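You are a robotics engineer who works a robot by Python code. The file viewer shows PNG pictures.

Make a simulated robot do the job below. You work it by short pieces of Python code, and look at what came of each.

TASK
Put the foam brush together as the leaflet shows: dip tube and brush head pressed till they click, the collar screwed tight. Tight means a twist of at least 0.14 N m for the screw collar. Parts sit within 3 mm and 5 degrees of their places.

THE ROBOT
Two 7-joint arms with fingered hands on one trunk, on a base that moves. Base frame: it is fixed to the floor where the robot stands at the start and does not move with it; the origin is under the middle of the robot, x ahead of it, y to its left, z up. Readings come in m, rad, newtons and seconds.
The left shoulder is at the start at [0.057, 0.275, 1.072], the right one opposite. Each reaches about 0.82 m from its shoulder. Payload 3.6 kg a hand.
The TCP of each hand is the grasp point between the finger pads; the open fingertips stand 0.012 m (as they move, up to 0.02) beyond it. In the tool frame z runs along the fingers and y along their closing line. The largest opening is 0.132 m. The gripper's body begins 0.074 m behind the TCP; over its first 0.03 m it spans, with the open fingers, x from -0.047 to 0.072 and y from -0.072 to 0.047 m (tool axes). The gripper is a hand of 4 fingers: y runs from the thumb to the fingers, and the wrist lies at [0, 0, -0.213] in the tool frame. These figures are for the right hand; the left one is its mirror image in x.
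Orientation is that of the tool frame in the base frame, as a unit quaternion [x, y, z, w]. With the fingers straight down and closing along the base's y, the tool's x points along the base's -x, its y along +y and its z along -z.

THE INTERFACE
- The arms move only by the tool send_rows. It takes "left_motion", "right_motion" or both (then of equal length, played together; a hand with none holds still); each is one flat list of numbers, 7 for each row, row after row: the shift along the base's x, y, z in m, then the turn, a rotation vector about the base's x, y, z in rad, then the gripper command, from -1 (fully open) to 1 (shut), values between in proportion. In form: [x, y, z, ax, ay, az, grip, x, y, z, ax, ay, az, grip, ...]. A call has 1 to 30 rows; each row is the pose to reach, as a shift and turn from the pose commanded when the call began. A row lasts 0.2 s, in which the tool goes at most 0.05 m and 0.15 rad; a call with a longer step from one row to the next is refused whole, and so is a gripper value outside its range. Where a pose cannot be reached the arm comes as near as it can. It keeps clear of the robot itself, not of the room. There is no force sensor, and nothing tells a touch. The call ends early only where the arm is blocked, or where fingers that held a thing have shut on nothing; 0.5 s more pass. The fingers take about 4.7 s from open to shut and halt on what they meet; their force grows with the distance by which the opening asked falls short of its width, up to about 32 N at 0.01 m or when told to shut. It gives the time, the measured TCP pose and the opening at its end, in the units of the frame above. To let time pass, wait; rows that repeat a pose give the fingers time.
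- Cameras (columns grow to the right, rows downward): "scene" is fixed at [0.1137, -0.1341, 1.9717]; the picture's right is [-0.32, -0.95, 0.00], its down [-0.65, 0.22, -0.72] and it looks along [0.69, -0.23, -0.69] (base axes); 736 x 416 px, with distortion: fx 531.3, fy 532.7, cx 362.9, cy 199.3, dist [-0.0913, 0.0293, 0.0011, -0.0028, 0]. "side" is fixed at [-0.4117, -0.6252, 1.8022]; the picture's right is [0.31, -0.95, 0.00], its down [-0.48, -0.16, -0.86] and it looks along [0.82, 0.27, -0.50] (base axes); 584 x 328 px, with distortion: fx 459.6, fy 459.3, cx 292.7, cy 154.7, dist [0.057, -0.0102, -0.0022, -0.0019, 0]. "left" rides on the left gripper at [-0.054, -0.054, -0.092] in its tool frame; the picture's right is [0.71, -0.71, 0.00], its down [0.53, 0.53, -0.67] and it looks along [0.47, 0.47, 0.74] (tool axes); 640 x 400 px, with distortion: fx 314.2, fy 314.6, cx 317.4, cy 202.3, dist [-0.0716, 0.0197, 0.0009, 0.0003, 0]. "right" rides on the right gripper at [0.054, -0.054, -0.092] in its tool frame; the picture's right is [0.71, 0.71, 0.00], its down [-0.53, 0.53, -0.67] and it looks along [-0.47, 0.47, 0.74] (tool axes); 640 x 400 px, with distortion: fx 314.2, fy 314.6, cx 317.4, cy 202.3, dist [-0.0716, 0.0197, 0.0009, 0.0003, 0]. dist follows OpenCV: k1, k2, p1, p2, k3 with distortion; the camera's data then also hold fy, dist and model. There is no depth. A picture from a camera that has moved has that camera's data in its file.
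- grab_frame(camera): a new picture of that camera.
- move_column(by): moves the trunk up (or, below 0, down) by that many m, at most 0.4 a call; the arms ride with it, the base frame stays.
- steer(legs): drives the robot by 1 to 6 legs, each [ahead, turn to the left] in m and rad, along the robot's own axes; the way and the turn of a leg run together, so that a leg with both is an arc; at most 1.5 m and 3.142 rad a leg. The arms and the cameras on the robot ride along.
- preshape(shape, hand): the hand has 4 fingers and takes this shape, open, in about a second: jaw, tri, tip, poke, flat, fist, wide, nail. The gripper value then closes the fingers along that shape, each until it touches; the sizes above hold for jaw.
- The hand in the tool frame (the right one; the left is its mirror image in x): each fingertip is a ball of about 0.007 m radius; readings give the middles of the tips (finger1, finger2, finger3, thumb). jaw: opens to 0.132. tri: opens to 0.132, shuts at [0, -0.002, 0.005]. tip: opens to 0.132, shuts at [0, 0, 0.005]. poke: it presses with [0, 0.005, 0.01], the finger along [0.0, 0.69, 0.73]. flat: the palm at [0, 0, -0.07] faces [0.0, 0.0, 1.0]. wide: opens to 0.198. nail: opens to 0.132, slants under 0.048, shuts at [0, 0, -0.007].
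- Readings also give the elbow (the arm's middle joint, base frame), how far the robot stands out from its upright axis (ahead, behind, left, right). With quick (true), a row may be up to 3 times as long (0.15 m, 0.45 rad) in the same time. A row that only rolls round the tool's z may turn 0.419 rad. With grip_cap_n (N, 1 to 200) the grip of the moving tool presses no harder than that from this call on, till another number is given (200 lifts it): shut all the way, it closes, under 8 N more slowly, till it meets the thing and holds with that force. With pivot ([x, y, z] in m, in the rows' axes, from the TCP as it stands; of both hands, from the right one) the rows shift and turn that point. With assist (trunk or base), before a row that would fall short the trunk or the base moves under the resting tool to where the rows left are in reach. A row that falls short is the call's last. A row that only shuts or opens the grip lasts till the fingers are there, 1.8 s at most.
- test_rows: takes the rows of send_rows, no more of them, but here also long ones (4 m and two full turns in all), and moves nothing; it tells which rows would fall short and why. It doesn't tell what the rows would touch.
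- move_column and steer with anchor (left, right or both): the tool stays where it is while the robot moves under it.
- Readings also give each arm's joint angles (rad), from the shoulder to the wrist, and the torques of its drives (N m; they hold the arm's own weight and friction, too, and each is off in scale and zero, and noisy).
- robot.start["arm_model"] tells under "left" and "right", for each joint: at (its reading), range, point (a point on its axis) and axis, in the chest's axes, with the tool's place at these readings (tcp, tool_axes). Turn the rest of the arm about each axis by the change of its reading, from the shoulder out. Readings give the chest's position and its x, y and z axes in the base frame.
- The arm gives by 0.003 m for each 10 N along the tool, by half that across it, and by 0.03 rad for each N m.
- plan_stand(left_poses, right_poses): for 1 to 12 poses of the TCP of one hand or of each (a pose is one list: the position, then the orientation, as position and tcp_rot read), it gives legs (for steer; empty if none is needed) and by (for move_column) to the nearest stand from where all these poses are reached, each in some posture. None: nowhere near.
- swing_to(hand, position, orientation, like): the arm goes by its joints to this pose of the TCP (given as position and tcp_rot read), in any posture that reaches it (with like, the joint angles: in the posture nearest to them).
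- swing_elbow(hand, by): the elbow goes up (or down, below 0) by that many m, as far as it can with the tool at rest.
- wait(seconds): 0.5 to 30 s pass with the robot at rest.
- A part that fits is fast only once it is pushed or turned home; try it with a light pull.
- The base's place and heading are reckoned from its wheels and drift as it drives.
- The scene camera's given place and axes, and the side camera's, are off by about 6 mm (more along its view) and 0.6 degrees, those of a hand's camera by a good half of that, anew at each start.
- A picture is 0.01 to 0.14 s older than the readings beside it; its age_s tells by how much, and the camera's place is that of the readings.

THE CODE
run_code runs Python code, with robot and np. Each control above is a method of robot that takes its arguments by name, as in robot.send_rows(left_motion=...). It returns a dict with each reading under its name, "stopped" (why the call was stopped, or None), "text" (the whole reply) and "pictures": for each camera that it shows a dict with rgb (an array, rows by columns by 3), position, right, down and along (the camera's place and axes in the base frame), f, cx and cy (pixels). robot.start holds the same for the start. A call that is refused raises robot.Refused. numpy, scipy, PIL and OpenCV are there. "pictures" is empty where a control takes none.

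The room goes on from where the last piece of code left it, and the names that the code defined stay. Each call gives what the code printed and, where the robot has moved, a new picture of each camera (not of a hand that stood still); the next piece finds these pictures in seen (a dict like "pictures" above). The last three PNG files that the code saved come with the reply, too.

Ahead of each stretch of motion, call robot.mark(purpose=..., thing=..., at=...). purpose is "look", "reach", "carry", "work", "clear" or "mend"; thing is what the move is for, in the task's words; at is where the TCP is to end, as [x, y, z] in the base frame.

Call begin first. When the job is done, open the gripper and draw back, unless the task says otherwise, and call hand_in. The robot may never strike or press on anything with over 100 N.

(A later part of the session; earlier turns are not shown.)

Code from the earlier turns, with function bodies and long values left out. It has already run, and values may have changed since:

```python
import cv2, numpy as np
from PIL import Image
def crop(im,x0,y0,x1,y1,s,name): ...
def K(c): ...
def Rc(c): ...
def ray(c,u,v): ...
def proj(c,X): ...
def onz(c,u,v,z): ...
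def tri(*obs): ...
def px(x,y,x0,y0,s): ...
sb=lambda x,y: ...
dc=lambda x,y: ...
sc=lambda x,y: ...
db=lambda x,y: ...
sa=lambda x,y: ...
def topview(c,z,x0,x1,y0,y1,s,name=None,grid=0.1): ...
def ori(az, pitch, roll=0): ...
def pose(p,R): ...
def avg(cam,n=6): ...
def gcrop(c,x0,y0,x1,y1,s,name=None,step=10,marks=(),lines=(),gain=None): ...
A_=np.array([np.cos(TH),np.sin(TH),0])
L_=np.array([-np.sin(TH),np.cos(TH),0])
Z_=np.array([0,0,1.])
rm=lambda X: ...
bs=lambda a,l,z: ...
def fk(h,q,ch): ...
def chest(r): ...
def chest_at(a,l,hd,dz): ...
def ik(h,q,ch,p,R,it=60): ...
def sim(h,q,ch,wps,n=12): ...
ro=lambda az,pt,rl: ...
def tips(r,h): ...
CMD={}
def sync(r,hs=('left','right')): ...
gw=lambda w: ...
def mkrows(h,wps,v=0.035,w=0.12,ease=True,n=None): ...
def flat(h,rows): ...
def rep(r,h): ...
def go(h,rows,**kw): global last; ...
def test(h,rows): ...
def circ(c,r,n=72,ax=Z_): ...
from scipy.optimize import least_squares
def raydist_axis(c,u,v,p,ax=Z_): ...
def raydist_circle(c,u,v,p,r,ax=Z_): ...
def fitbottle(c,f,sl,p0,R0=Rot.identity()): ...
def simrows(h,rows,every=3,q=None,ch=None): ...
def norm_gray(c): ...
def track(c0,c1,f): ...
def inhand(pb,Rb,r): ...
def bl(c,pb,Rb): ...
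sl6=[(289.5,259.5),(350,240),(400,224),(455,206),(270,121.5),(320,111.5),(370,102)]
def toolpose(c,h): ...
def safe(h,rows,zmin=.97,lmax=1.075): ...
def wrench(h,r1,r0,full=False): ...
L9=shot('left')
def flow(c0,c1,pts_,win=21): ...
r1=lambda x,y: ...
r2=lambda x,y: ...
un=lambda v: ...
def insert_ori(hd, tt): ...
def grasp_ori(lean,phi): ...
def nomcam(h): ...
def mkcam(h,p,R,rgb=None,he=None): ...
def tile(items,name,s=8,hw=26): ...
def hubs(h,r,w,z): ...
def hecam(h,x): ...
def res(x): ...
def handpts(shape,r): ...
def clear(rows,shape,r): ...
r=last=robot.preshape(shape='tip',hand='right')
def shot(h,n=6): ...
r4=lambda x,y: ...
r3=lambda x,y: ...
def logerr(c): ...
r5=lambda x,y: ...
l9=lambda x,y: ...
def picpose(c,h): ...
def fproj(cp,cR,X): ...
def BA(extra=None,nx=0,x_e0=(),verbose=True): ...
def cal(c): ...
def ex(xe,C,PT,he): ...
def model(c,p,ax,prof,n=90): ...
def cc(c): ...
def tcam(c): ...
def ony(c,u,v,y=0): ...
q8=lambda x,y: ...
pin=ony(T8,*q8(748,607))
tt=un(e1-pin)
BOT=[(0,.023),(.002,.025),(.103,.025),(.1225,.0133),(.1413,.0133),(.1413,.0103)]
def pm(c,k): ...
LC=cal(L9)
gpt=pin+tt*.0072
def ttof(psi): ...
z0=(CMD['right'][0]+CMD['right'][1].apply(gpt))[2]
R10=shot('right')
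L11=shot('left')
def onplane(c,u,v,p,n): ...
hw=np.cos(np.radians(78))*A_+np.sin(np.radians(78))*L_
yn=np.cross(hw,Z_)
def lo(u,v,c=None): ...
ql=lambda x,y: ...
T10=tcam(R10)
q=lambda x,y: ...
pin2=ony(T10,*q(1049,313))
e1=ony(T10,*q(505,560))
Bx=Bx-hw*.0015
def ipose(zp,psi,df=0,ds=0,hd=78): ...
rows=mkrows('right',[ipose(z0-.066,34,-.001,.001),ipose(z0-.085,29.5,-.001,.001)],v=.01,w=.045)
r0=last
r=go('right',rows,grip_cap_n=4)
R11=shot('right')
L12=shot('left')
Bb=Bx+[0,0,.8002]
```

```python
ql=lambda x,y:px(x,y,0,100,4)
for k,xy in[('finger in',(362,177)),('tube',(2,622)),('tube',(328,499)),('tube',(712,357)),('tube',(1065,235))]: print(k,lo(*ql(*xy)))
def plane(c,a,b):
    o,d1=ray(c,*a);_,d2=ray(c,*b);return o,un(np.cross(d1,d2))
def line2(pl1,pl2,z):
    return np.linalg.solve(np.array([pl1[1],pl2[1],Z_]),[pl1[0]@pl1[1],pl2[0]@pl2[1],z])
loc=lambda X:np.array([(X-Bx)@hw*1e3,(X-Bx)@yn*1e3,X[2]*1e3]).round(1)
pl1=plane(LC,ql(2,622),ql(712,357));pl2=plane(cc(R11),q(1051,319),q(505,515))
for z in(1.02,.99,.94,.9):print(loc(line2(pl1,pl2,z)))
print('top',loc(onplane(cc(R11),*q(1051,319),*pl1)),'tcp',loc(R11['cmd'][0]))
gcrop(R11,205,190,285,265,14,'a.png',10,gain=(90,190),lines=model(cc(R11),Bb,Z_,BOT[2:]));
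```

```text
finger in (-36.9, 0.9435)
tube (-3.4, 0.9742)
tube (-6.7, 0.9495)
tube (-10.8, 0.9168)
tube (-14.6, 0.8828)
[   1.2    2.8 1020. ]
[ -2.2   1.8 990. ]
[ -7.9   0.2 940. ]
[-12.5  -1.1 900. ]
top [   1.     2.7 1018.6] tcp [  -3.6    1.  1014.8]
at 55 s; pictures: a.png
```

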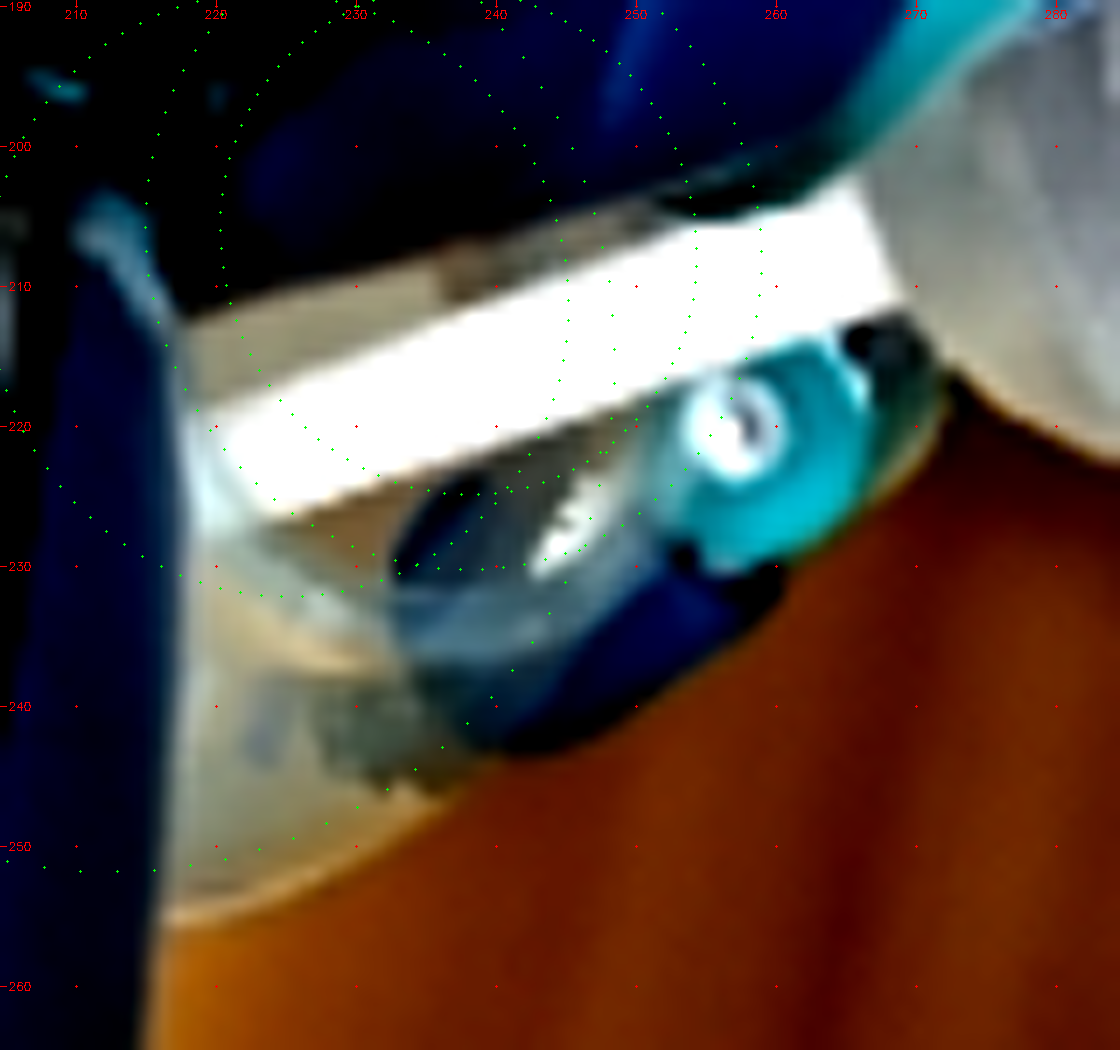

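```python
def vplane(c,u,v):
    o,d=ray(c,u,v);return o,un(np.cross(d,Z_))
plB=(LC['position'],un(np.cross(Bx-LC['position'],Z_)))
M_=onplane(cc(R11),235,214,*plB);print('mouth',loc(M_),loc(onz(cc(R11),235,214,.9415)),loc(onz(cc(R11),235,214,.938)))
rows=mkrows('right',[ipose(.978,24.5,0,.002)],v=.009,w=.045)
r0=last;r=go('right',rows);print(r['right_fingertips']);wrench('right',r,r0)
R12=shot('right');L13=shot('left');logerr(R12)
gcrop(R12,205,145,365,265,9,'a.png',10,gain=(40,255),lines=model(cc(R12),Bb,Z_,BOT[-2:]))
gcrop(L13,0,70,330,330,4,'b.png',20,lines=model(LC,Bb,Z_,BOT)+[proj(LC,Bb+np.outer(np.linspace(.05,.18,60),Z_))]);
```

```text
mouth [ -1.4   3.8 931.5] [ -4.5   0.6 941.5] [ -3.4   1.7 938. ]
right t 56.3 stop None pos [0.8225 0.5267 0.9772] err mm [-1.1 -0.7 -2. ] rot err [-0.09  0.02  0.02] w 0.016 
   q [1.134, 0.663, -1.164, 1.895, -1.705, 0.476, -1.758] elbow [0.67  0.068 1.066] chest [0.409 0.501 1.147]
  !! ["right joints allow a turn about the tool's z of: [5.061, -1.222]"]
[[0.0833, -0.0003, 0.0002], [0.0004, 0.0153, 0.005], [-0.0846, 0.0007, 0.0002], [-0.0003, -0.014, 0.005]]
   dtau [-0.07  0.11 -0.2   0.05  0.04  0.09  0.06] F on hand [0.5 0.5 0.1] 
pic [-1.7 -0.6 -0.1] [0.04 0.02 0.18] read [-1.1 -0.7 -2. ] fk [-2.4 -0.1 -0.2]
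at 56 s; pictures: scene, right, side, a.png, b.png
```

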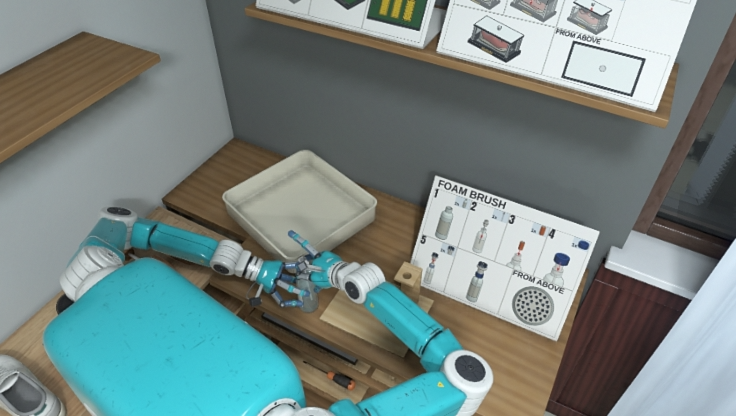

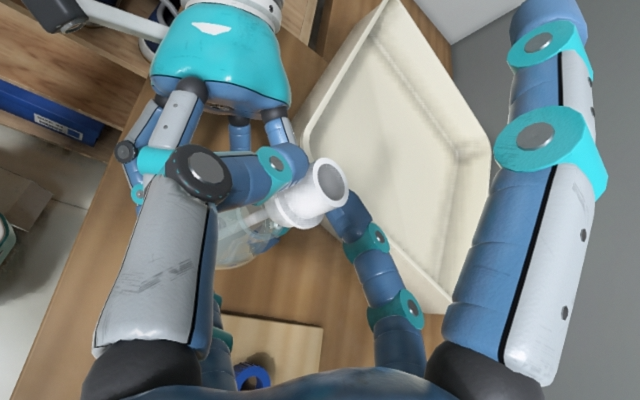

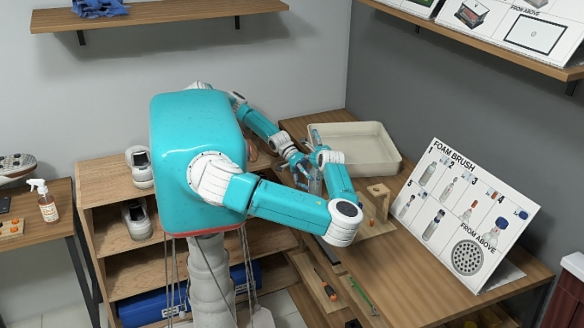

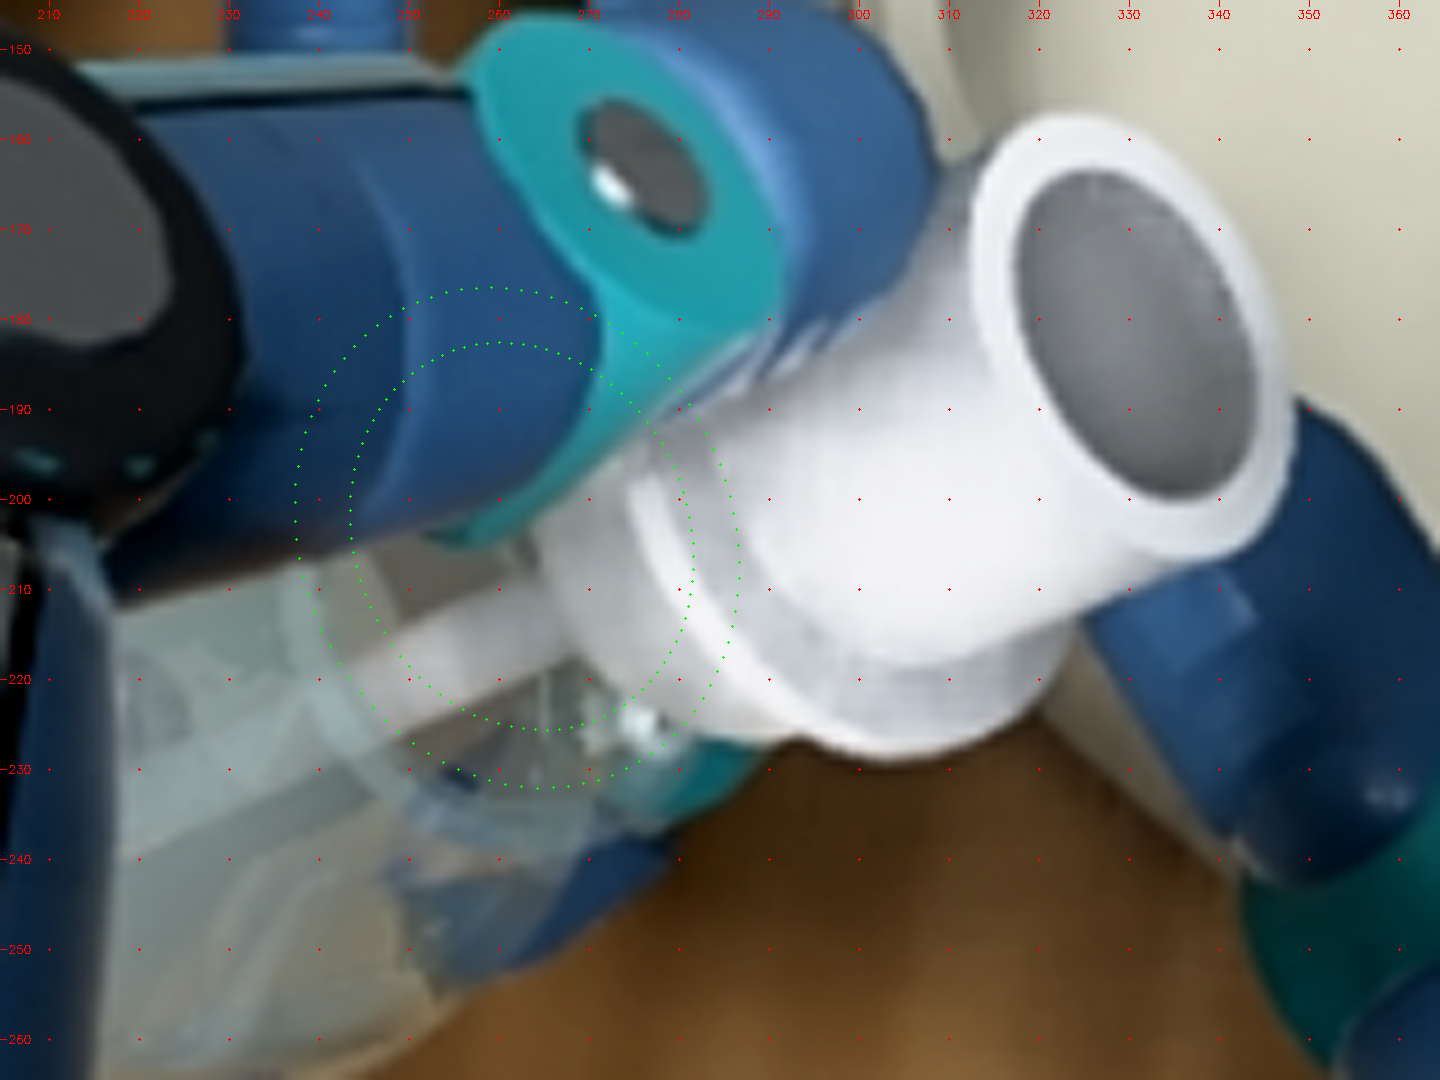

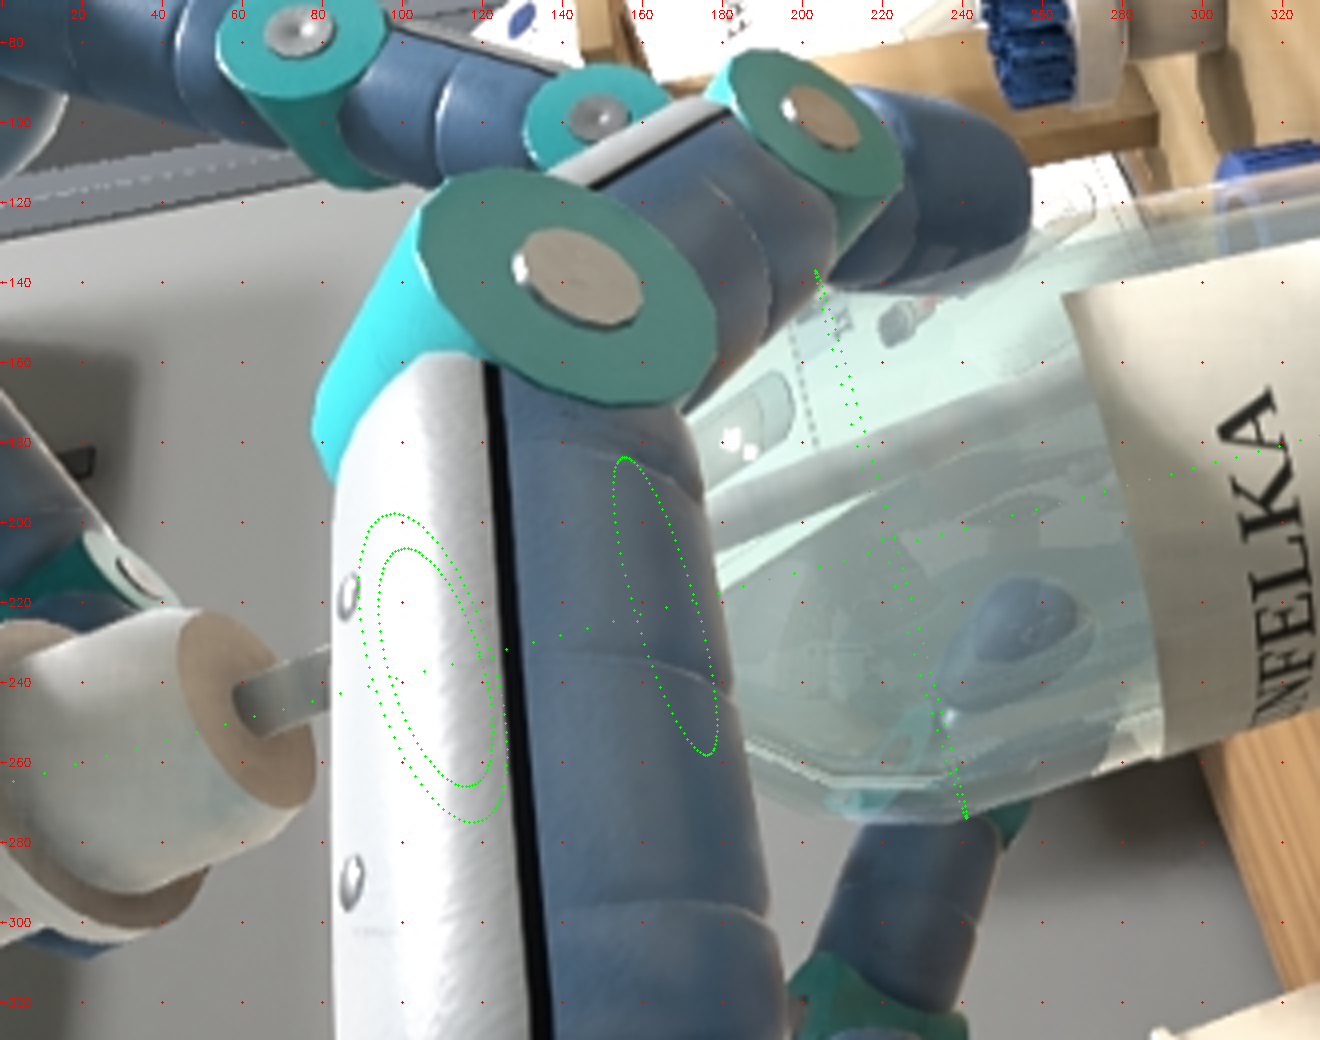

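```python
def fitcirc(obs,p0,ax=Z_,fixz=None,radii=None):
    # obs: (cam,u,v,k) with k an index into radii (free when radii[k] is negative)
    free=[i for i,r_ in enumerate(radii) if r_<0]
    def res(x):
        p=x[:3];rr=np.abs(np.array(radii,float));rr[free]=x[3:];o=[]
        for c,u,v,k in obs:
            X=onplane(c,u,v,p,ax);o.append((np.linalg.norm(X-p)-rr[k])*1e3)
        if fixz:o.append((p[2]-fixz)*1e4)
        return o
    s=least_squares(res,np.r_[p0,[-radii[i] for i in free]],x_scale=.001);print('circ',loc(s.x[:3]),(s.x[3:]*1e3).round(2),np.std(s.fun).round(2));return s.x[:3]
c12=cc(R12);c11=cc(R11);q12=lambda x,y:px(x,y,205,145,9);q11=lambda x,y:px(x,y,205,190,14)
ob=[(c12,)+q12(*a)+(0,) for a in[(318,575),(335,660),(390,745),(470,795),(540,802),(598,780)]]+[(c12,)+q12(*a)+(1,) for a in[(277,590),(300,690),(370,785),(460,845),(540,855)]]
ob2=[(c11,)+q11(*a)+(0,) for a in[(275,530),(390,592),(480,595),(600,540),(650,440)]]+[(c11,)+q11(*a)+(1,) for a in[(250,600),(400,660),(500,655),(620,590)]]
for z in(.9415,.938,.935):fitcirc(ob,Bx+[0,0,z],fixz=z,radii=[-.0103,-.0133])
Mo=fitcirc(ob+ob2,Bx+[0,0,.94],radii=[-.0103,-.0133])
ql=lambda x,y:px(x,y,0,70,4)
pl1=plane(LC,ql(247,709),ql(1075,387));top=onplane(c12,*q12(1136,334),R12['cmd'][0],yn);e=onplane(c12,*q12(400,680),R12['cmd'][0],yn)
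print('in y=0: top',loc(top),'plug bottom',loc(top+un(e-top)*.0305))
pl2=plane(c12,q12(1136,334),q12(400,680));print('stereo top',loc(onplane(c12,*q12(1136,334),*pl1)),'plug bottom',loc(onplane(LC,*ql(247,709),*pl2)))
print('left plug bottom on y=0',loc(onplane(LC,*ql(247,709),R12['cmd'][0],yn)))
p,R=R12['cmd'];a=np.arcsin(.35);hub=p+R.apply([-(.0846-.0197*.39),-.0072,.0002-.0197*.92]);print('finger3 hub',loc(hub),loc(onplane(LC,*ql(598,118),hub,yn)))
```

```text
circ [ -3.6   0.5 941.5] [10.75 13.21] 0.11
circ [ -1.9   2.  938. ] [11.05 13.58] 0.12
circ [ -0.4   3.2 935. ] [11.31 13.9 ] 0.12
circ [ -4.5  -0.3 943.8] [10.66 13.15] 0.17
in y=0: top [  0.3   2.  986.3] plug bottom [ -2.7   2.  955.9]
stereo top [  1.7   3.2 984.4] plug bottom [ -1.7   2.6 957.7]
left plug bottom on y=0 [ -1.5   2.  957.4]
finger3 hub [-50.9  -5.2 916.7] [-47.4  -5.2 919.3]
at 56 s; pictures: none, as the robot has not moved
```

```python
rows=mkrows('right',[ipose(.964,24.5,.0007,.002),ipose(.9595,24.3,.0005,.002),ipose(.955,24,-.0005,.002)],v=.004,w=.045)
rfree=last;r=go('right',rows);print(r['right_fingertips']);wrench('right',r,rfree);wrench('left',r,rfree)
R13=shot('right');L14=shot('left');logerr(R13)
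gcrop(R13,205,145,365,265,9,'a.png',10,gain=(40,255))
gcrop(L14,0,70,330,330,4,'b.png',20,lines=model(LC,Bb,Z_,BOT)+[proj(LC,Bb+np.outer(np.linspace(.05,.18,60),Z_))]);
```

```text
right t 58.4 stop None pos [0.8248 0.5273 0.9563] err mm [1.3 0.3 0.1] rot err [-0.03  0.09 -0.12] w 0.0164 
   q [1.094, 0.646, -1.185, 1.862, -1.691, 0.445, -1.827] elbow [0.666 0.074 1.051] chest [0.409 0.501 1.147]
  !! ["right joints allow a turn about the tool's z of: [5.236, -1.222]"]
[[0.0833, -0.0003, 0.0002], [0.0002, 0.0138, 0.0045], [-0.0864, -0.0001, -0.0007], [-0.0003, -0.014, 0.005]]
   dtau [ 0.3  -0.33 -0.62 -0.45 -0.1   0.01  0.03] F on hand [-1.5 -2.3  1.6] 
   dtau [ 0.15  0.07  0.19 -0.26  0.11  0.01 -0.1 ] F on hand [-0.4  0.   0. ] 
pic [-0.5  1.6  0.5] [0.02 0.05 0.11] read [1.3 0.3 0.1] fk [-1.1  0.4  0.3]
at 58 s; pictures: scene, right, side, a.png, b.png
```

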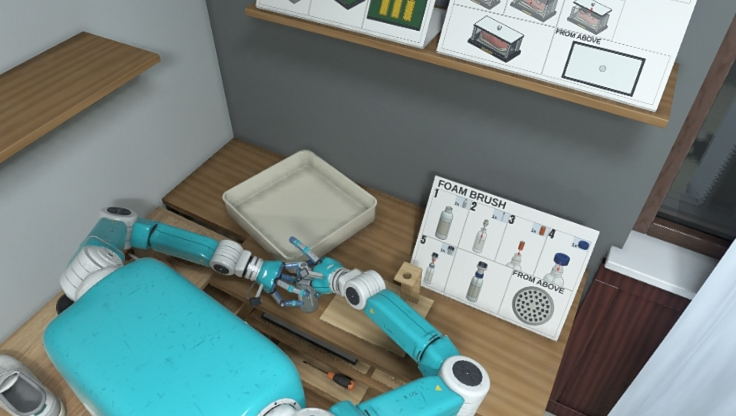

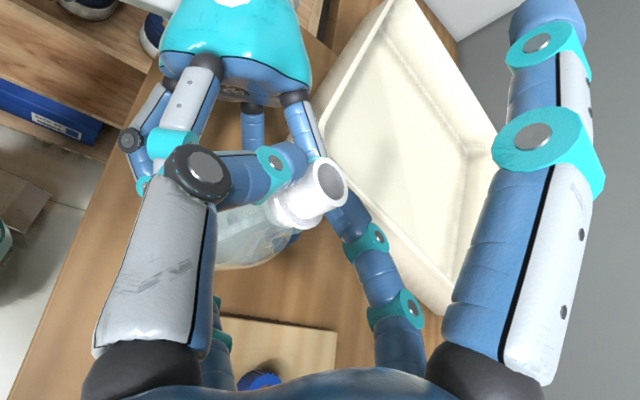

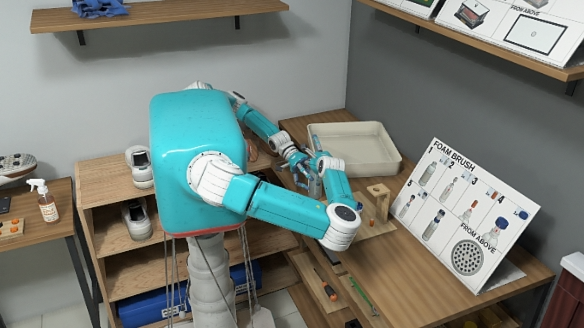

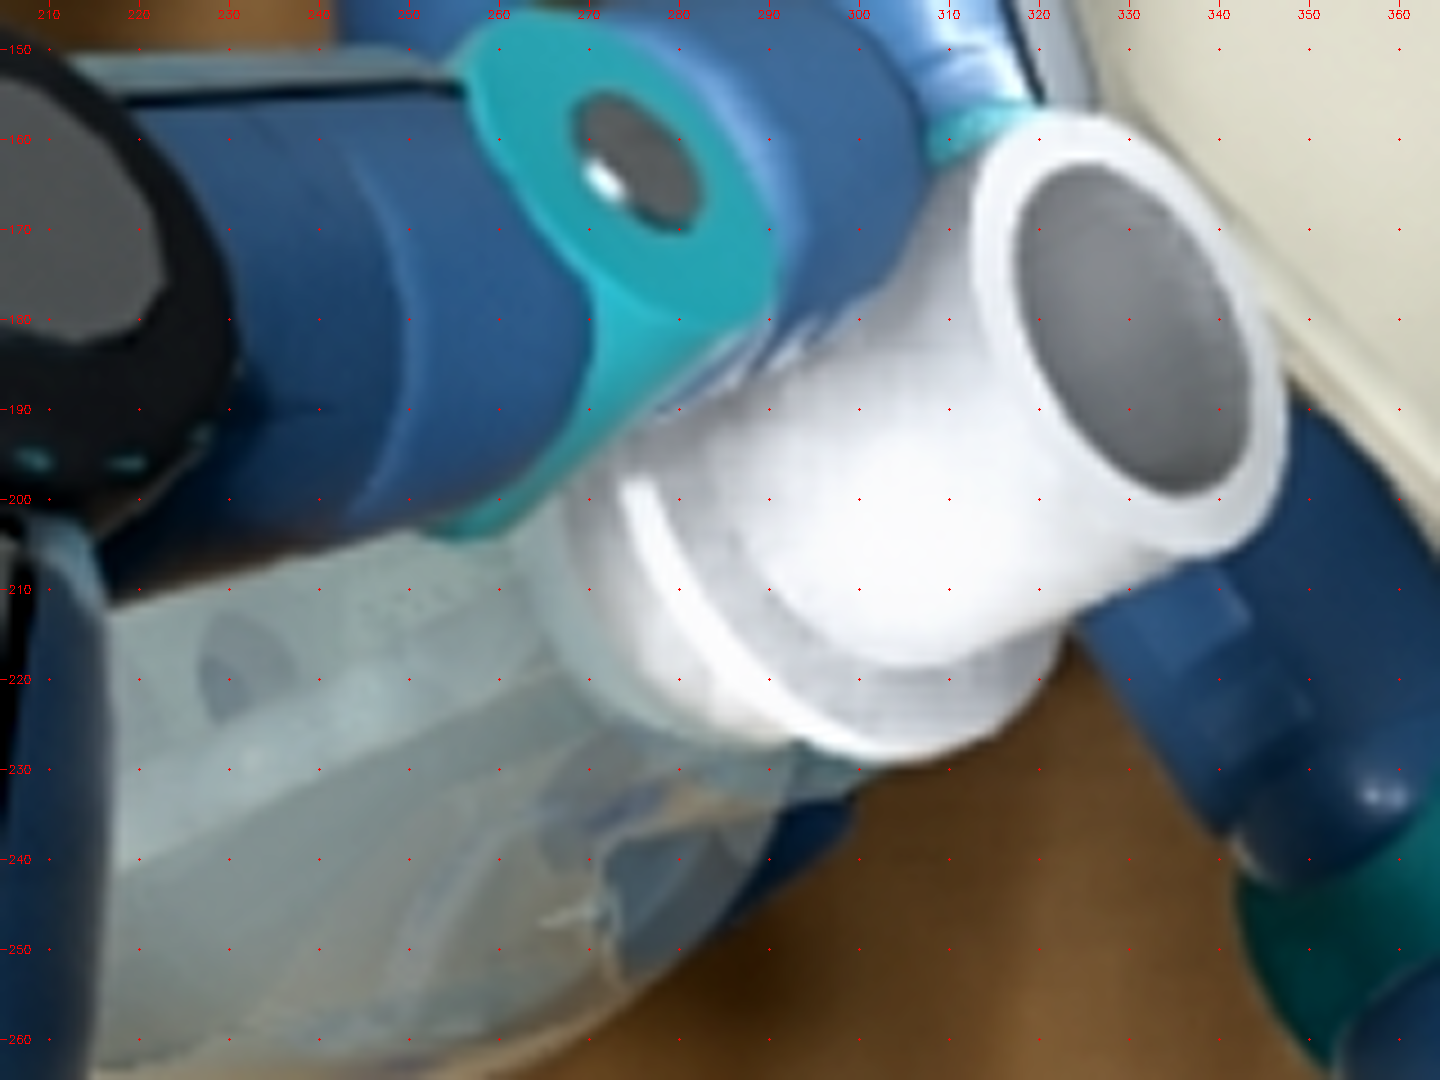

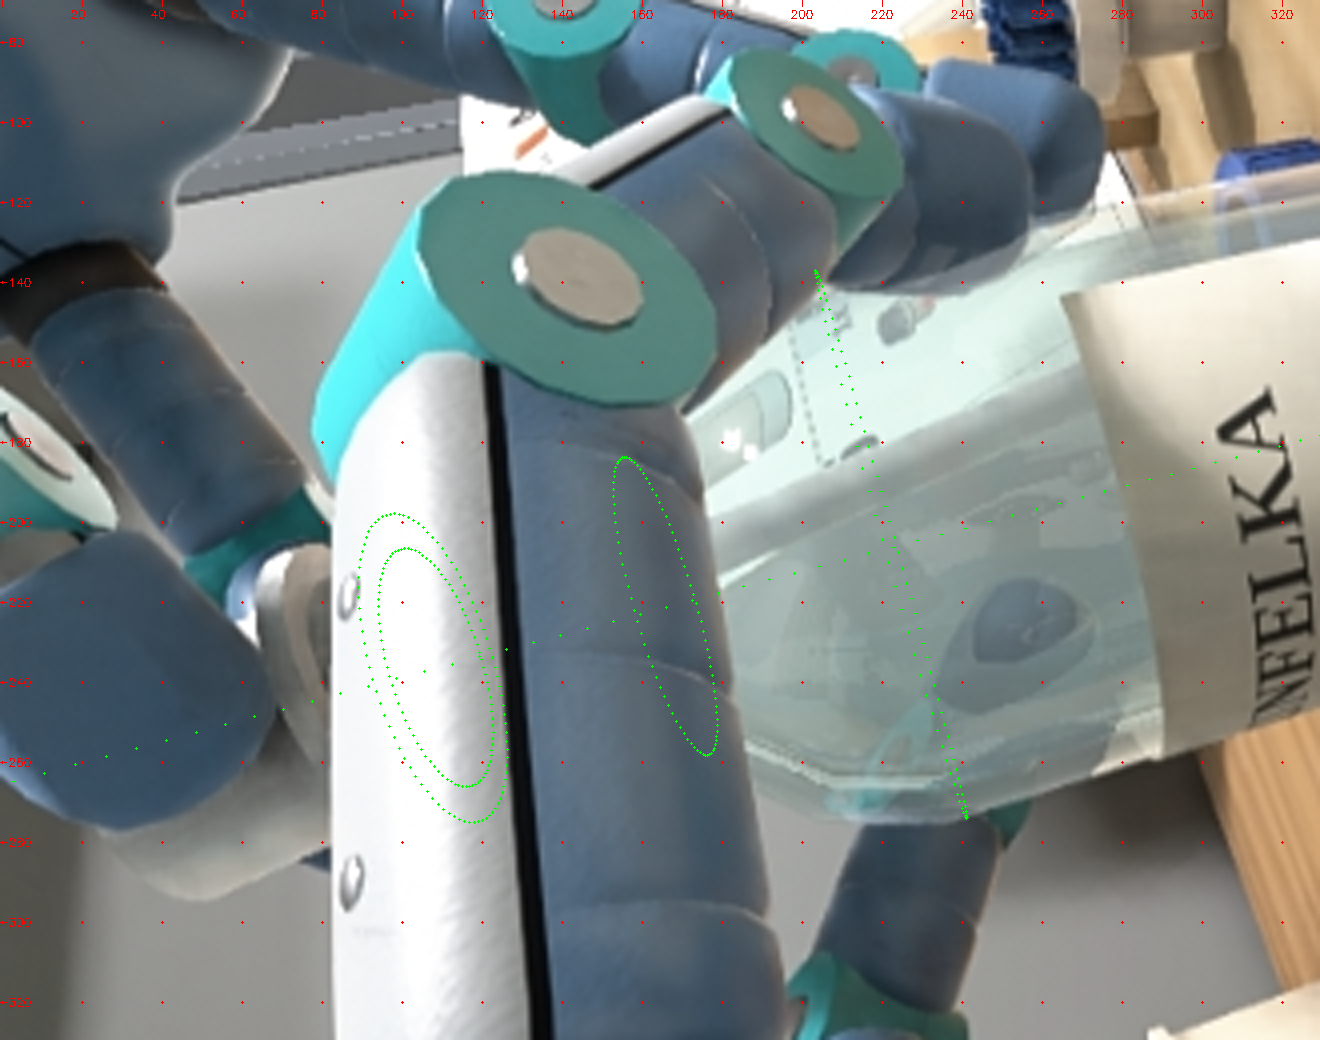

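```python
robot.mark(purpose='work',thing='dip tube',at=list(ipose(.948,24)[0]))
rows=mkrows('right',[ipose(.949,24,-.002,.002)],v=.002,w=.045)
r=go('right',rows,grip_cap_n=8);print(r['right_fingertips']);wrench('right',r,rfree);wrench('left',r,rfree)
def look():
    global Rx,Lx
    Rx=shot('right');Lx=shot('left');logerr(Rx)
    gcrop(Rx,205,145,365,265,9,'a.png',10,gain=(40,255))
    gcrop(Lx,0,70,500,330,3,'b.png',20,lines=model(LC,Bb,Z_,BOT[-2:])+[proj(LC,Bb+np.outer(np.linspace(.0,.18,80),Z_))])
    return Rx,Lx
R14,L15=look()
```

```text
right t 60.1 stop None pos [0.8224 0.5255 0.9515] err mm [-0.8  0.   1.3] rot err [-0.03  0.09 -0.12] w 0.0151 
   q [1.084, 0.648, -1.189, 1.861, -1.688, 0.438, -1.841] elbow [0.662 0.069 1.048] chest [0.409 0.501 1.147]
  !! ["right joints allow a turn about the tool's z of: [5.236, -2.618]"]
[[0.0767, -0.0003, 0.0037], [0.0003, 0.0129, 0.0049], [-0.0812, 0.0002, 0.0021], [-0.0003, -0.014, 0.005]]
   dtau [-1.44 -0.1  -1.51  0.01 -0.15  0.3   0.  ] F on hand [-0.4 -1.7  2.9] 
   dtau [ 0.51 -0.17  0.02  0.3   0.09  0.01 -0.11] F on hand [ 0.2  0.5 -0. ] 
pic [-1.8  0.4  2.6] [0.17 0.05 0.1 ] read [-0.8  0.   1.3] fk [-1.6  0.3  1.9]
at 60 s; pictures: scene, right, side, a.png, b.png
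```

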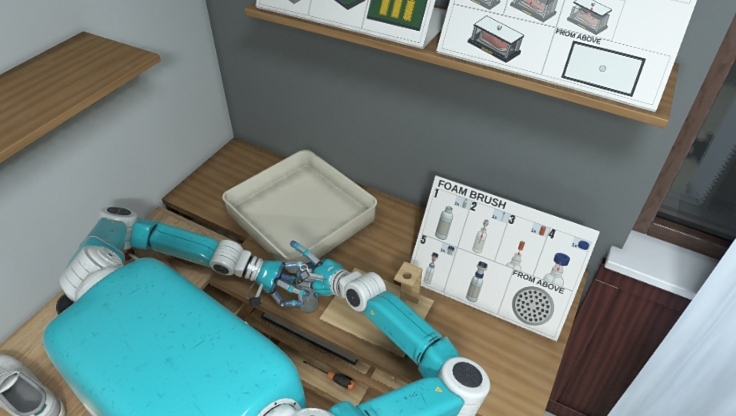

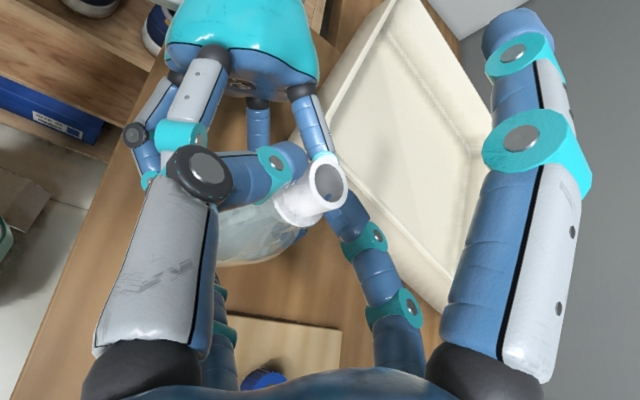

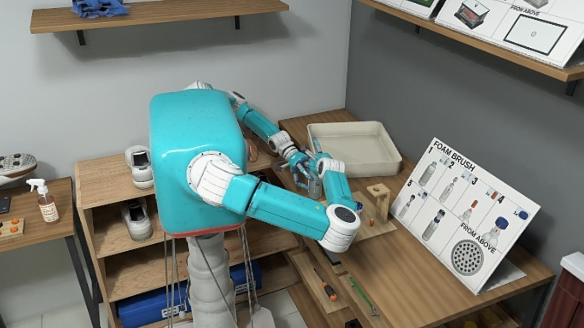

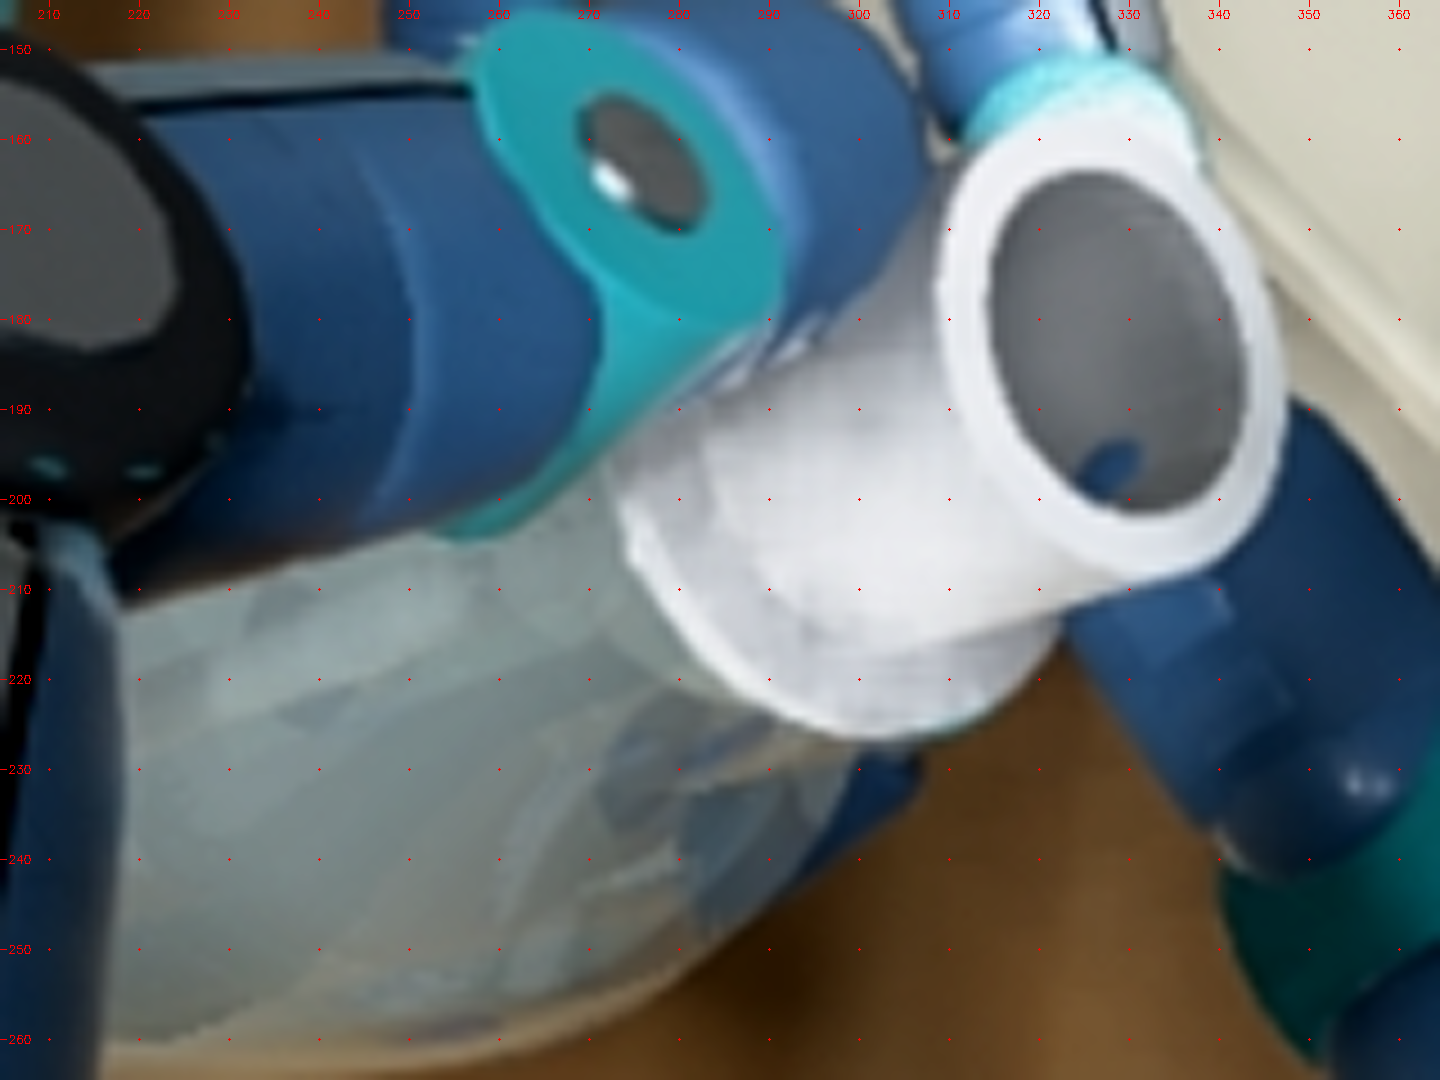

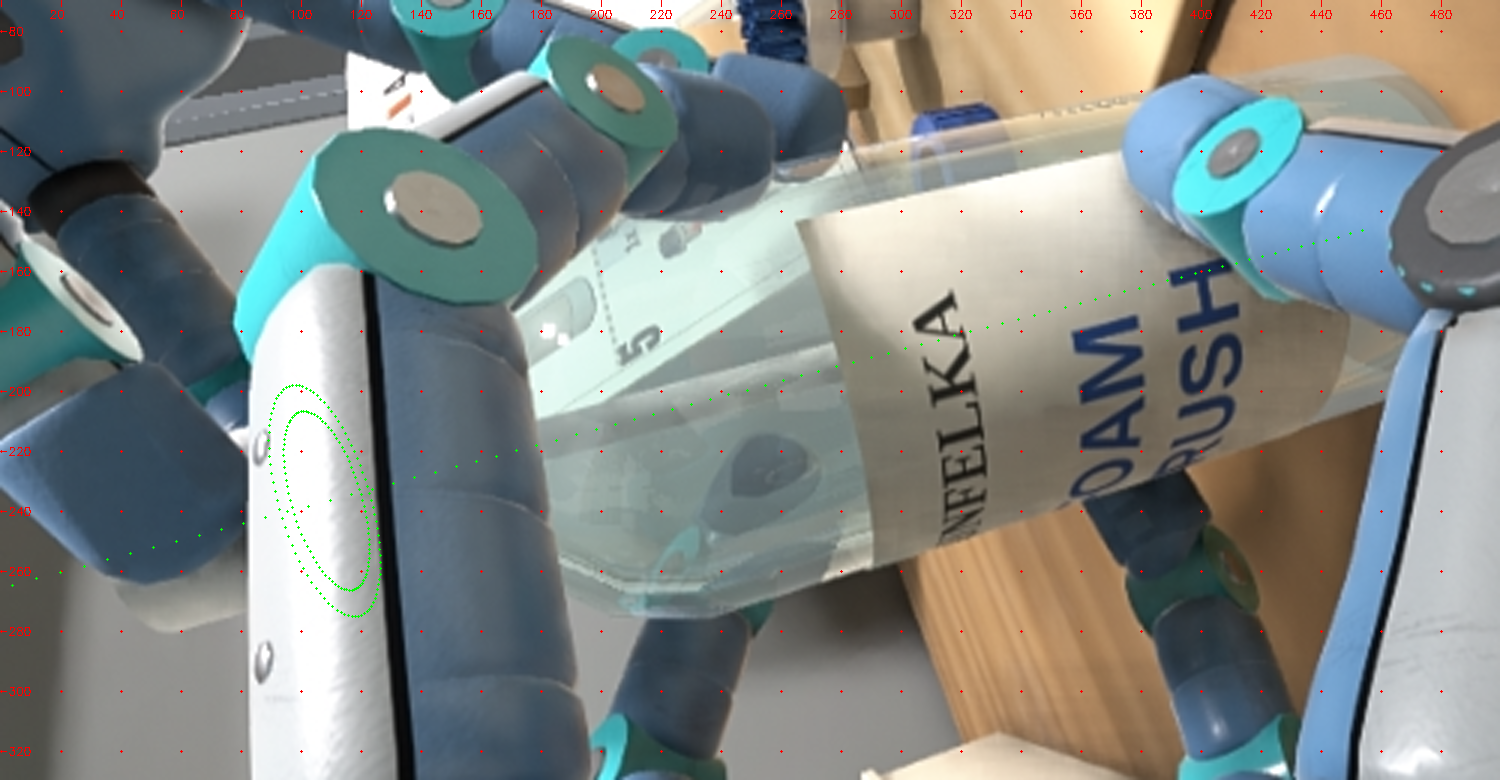

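```python
rows=mkrows('right',[ipose(.945,24,-.002,.002)],v=.0015,w=.045)
r=go('right',rows,grip_cap_n=22);print(r['right_fingertips']);wrench('right',r,rfree);wrench('left',r,rfree)
R15,L16=look()
print(flow(R14,R15,[(133,136),(340,328),(262,375),(203,88),(329,183)]),flow(L15,L16,[(418,35),(258,70),(370,200),(315,195),(52,277)]))
```

```text
right t 61.6 stop None pos [0.8221 0.5255 0.9508] err mm [-1.1  0.   4.6] rot err [ 0.31 -0.08  0.32] w 0.0161 
   q [1.079, 0.648, -1.19, 1.859, -1.682, 0.431, -1.855] elbow [0.665 0.072 1.047] chest [0.408 0.501 1.147]
  !! ["right joints allow a turn about the tool's z of: [5.236, -2.618]"]
[[0.0767, -0.0003, 0.0037], [-0.0005, 0.0142, 0.0039], [-0.0812, 0.0002, 0.0021], [0.0, -0.0127, 0.005]]
   dtau [-2.56 -0.09 -3.85 -1.18 -0.27  1.1  -0.02] F on hand [-1.5 -3.5  8.2] 
   dtau [-0.48 -0.6  -0.08  0.41  0.15 -0.03 -0.13] F on hand [1.  0.6 0.1] 
pic [-1.3  0.3  5.1] [0.37 0.01 0.26] read [-1.1  0.   4.6] fk [-1.8  0.   4.8]
[[-0.0743 -0.0458]
 [ 0.3636  0.8879]
 [ 0.6451  1.4229]
 [ 0.9668 -1.0885]
 [ 1.1434 -1.7627]] [[-0.2592  0.1469]
 [-0.1261  0.0617]
 [ 0.0804  0.0085]
 [ 0.0773 -0.0204]
 [-0.9713 -0.5583]]
at 62 s; pictures: scene, side, a.png, b.png
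```

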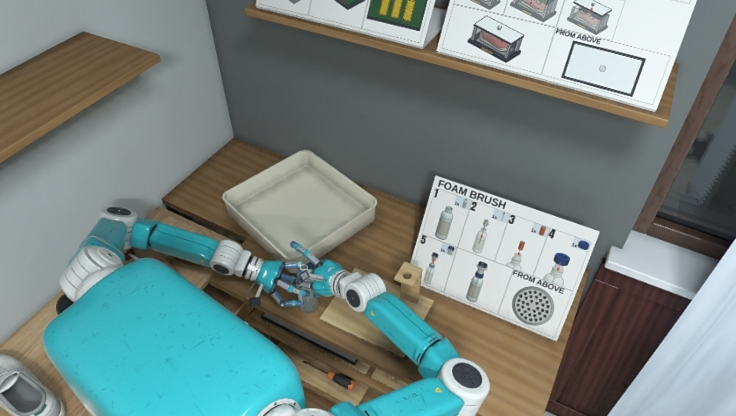

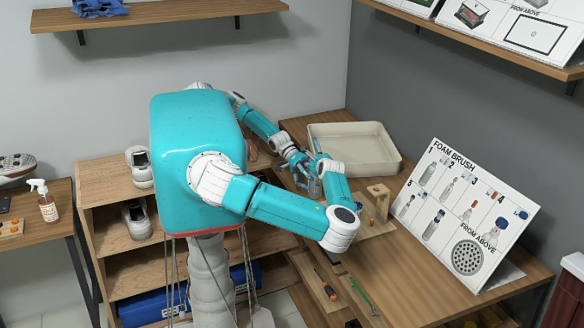

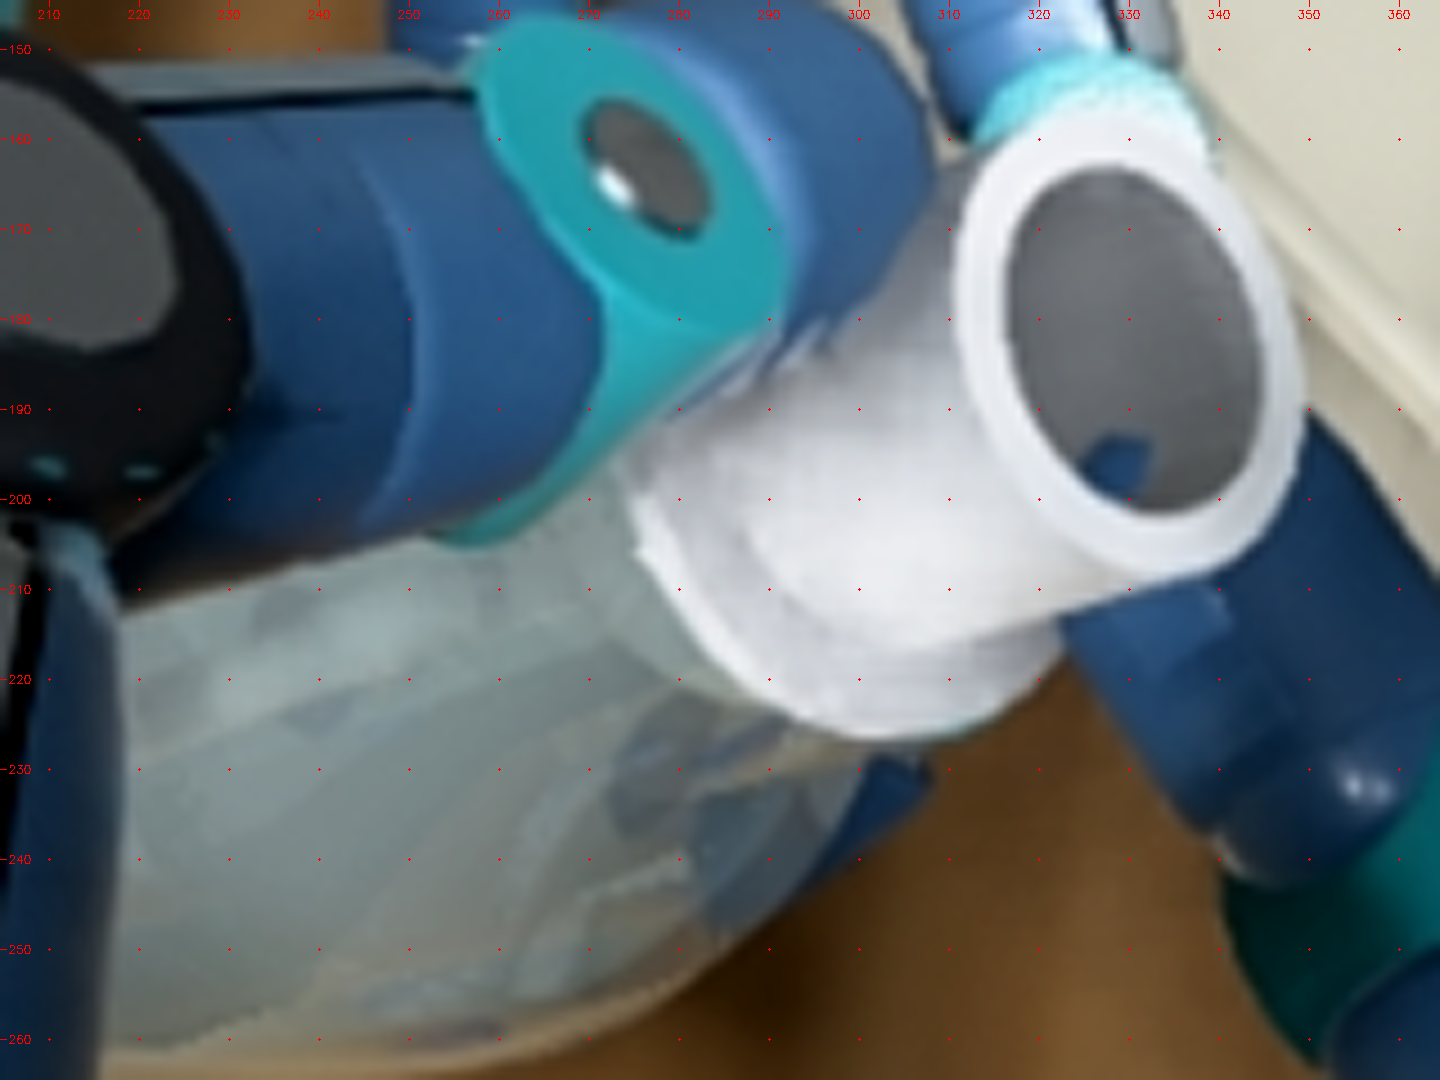

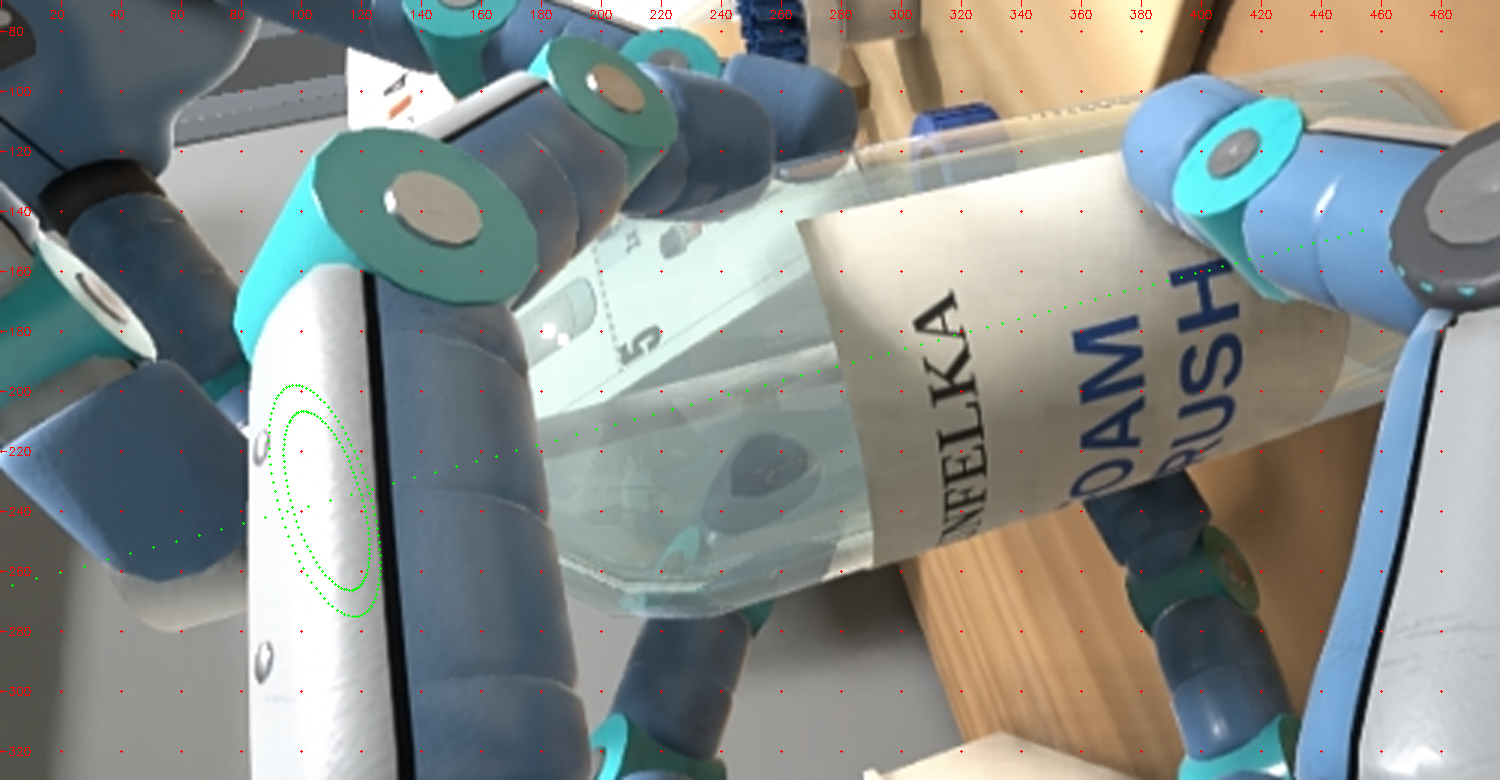

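```python
rows=mkrows('right',[ipose(.9395,24,-.0025,.002)],v=.002,w=.045)
r=go('right',rows,grip_cap_n=200);wrench('right',r,rfree);wrench('left',r,rfree)
L17=shot('left',4);print(flow(L16,L17,[(418,35),(258,70),(370,200),(315,195),(52,277)]))
rows=mkrows('right',[ipose(.9545,24,-.002,.002)],v=.004,w=.045)
r=go('right',rows);wrench('right',r,rfree);wrench('left',r,rfree)
R16,L18=look();print(flow(L16,L18,[(418,35),(258,70),(370,200),(315,195),(52,277)]))
Image.fromarray(np.hstack([gcrop(c,10,200,100,300,5,None,20) for c in(L15,L16,L17,L18)])).save('c.png')
```

```text
right t 63.1 stop None pos [0.822  0.5268 0.9497] err mm [-1.   1.8  9. ] rot err [ 0.68 -0.48  0.19] w 0.0162 
   q [1.072, 0.644, -1.19, 1.857, -1.686, 0.421, -1.866] elbow [0.667 0.074 1.046] chest [0.408 0.501 1.149]
  !! ["right joints allow a turn about the tool's z of: [5.236, -2.443]"]
   dtau [-6.13  0.35 -8.78 -2.66 -0.41  2.57  0.02] F on hand [-2.  -5.8 17.7] 
   dtau [-0.38 -0.68 -0.19  1.14  0.2  -0.25 -0.06] F on hand [ 2.7 -0.2 -1.2] 
[[-0.4778 -0.136 ]
 [-0.115  -0.0419]
 [ 0.1594  0.0378]
 [ 0.254   0.0571]
 [ 0.7512  0.8786]]
right t 64.8 stop None pos [0.8228 0.5254 0.9533] err mm [-0.4 -0.1 -2.4] rot err [-0.14  0.08 -0.01] w 0.0158 
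   q [1.087, 0.649, -1.185, 1.866, -1.695, 0.447, -1.829] elbow [0.665 0.072 1.052] chest [0.41  0.502 1.149]
  !! ["right joints allow a turn about the tool's z of: [5.236, -1.222]"]
   dtau [ 2.22 -0.9   3.49  1.19  0.02 -1.17  0.04] F on hand [-0.4 -0.4 -6.3] 
   dtau [-0.1   0.38 -0.91  0.24  0.11  0.18 -0.24] F on hand [ 1.7 -1.2  0.4] 
pic [-1.3  0.1 -1.8] [-0.16  0.22  0.14] read [-0.4 -0.1 -2.4] fk [-1.5  0.8  0.1]
[[ 1.6049  0.5209]
 [ 0.3514 -0.1252]
 [-0.4121  0.1811]
 [-0.5469  0.2864]
 [-0.1675  0.4374]]
at 65 s; pictures: scene, right, side, a.png, b.png, c.png
```

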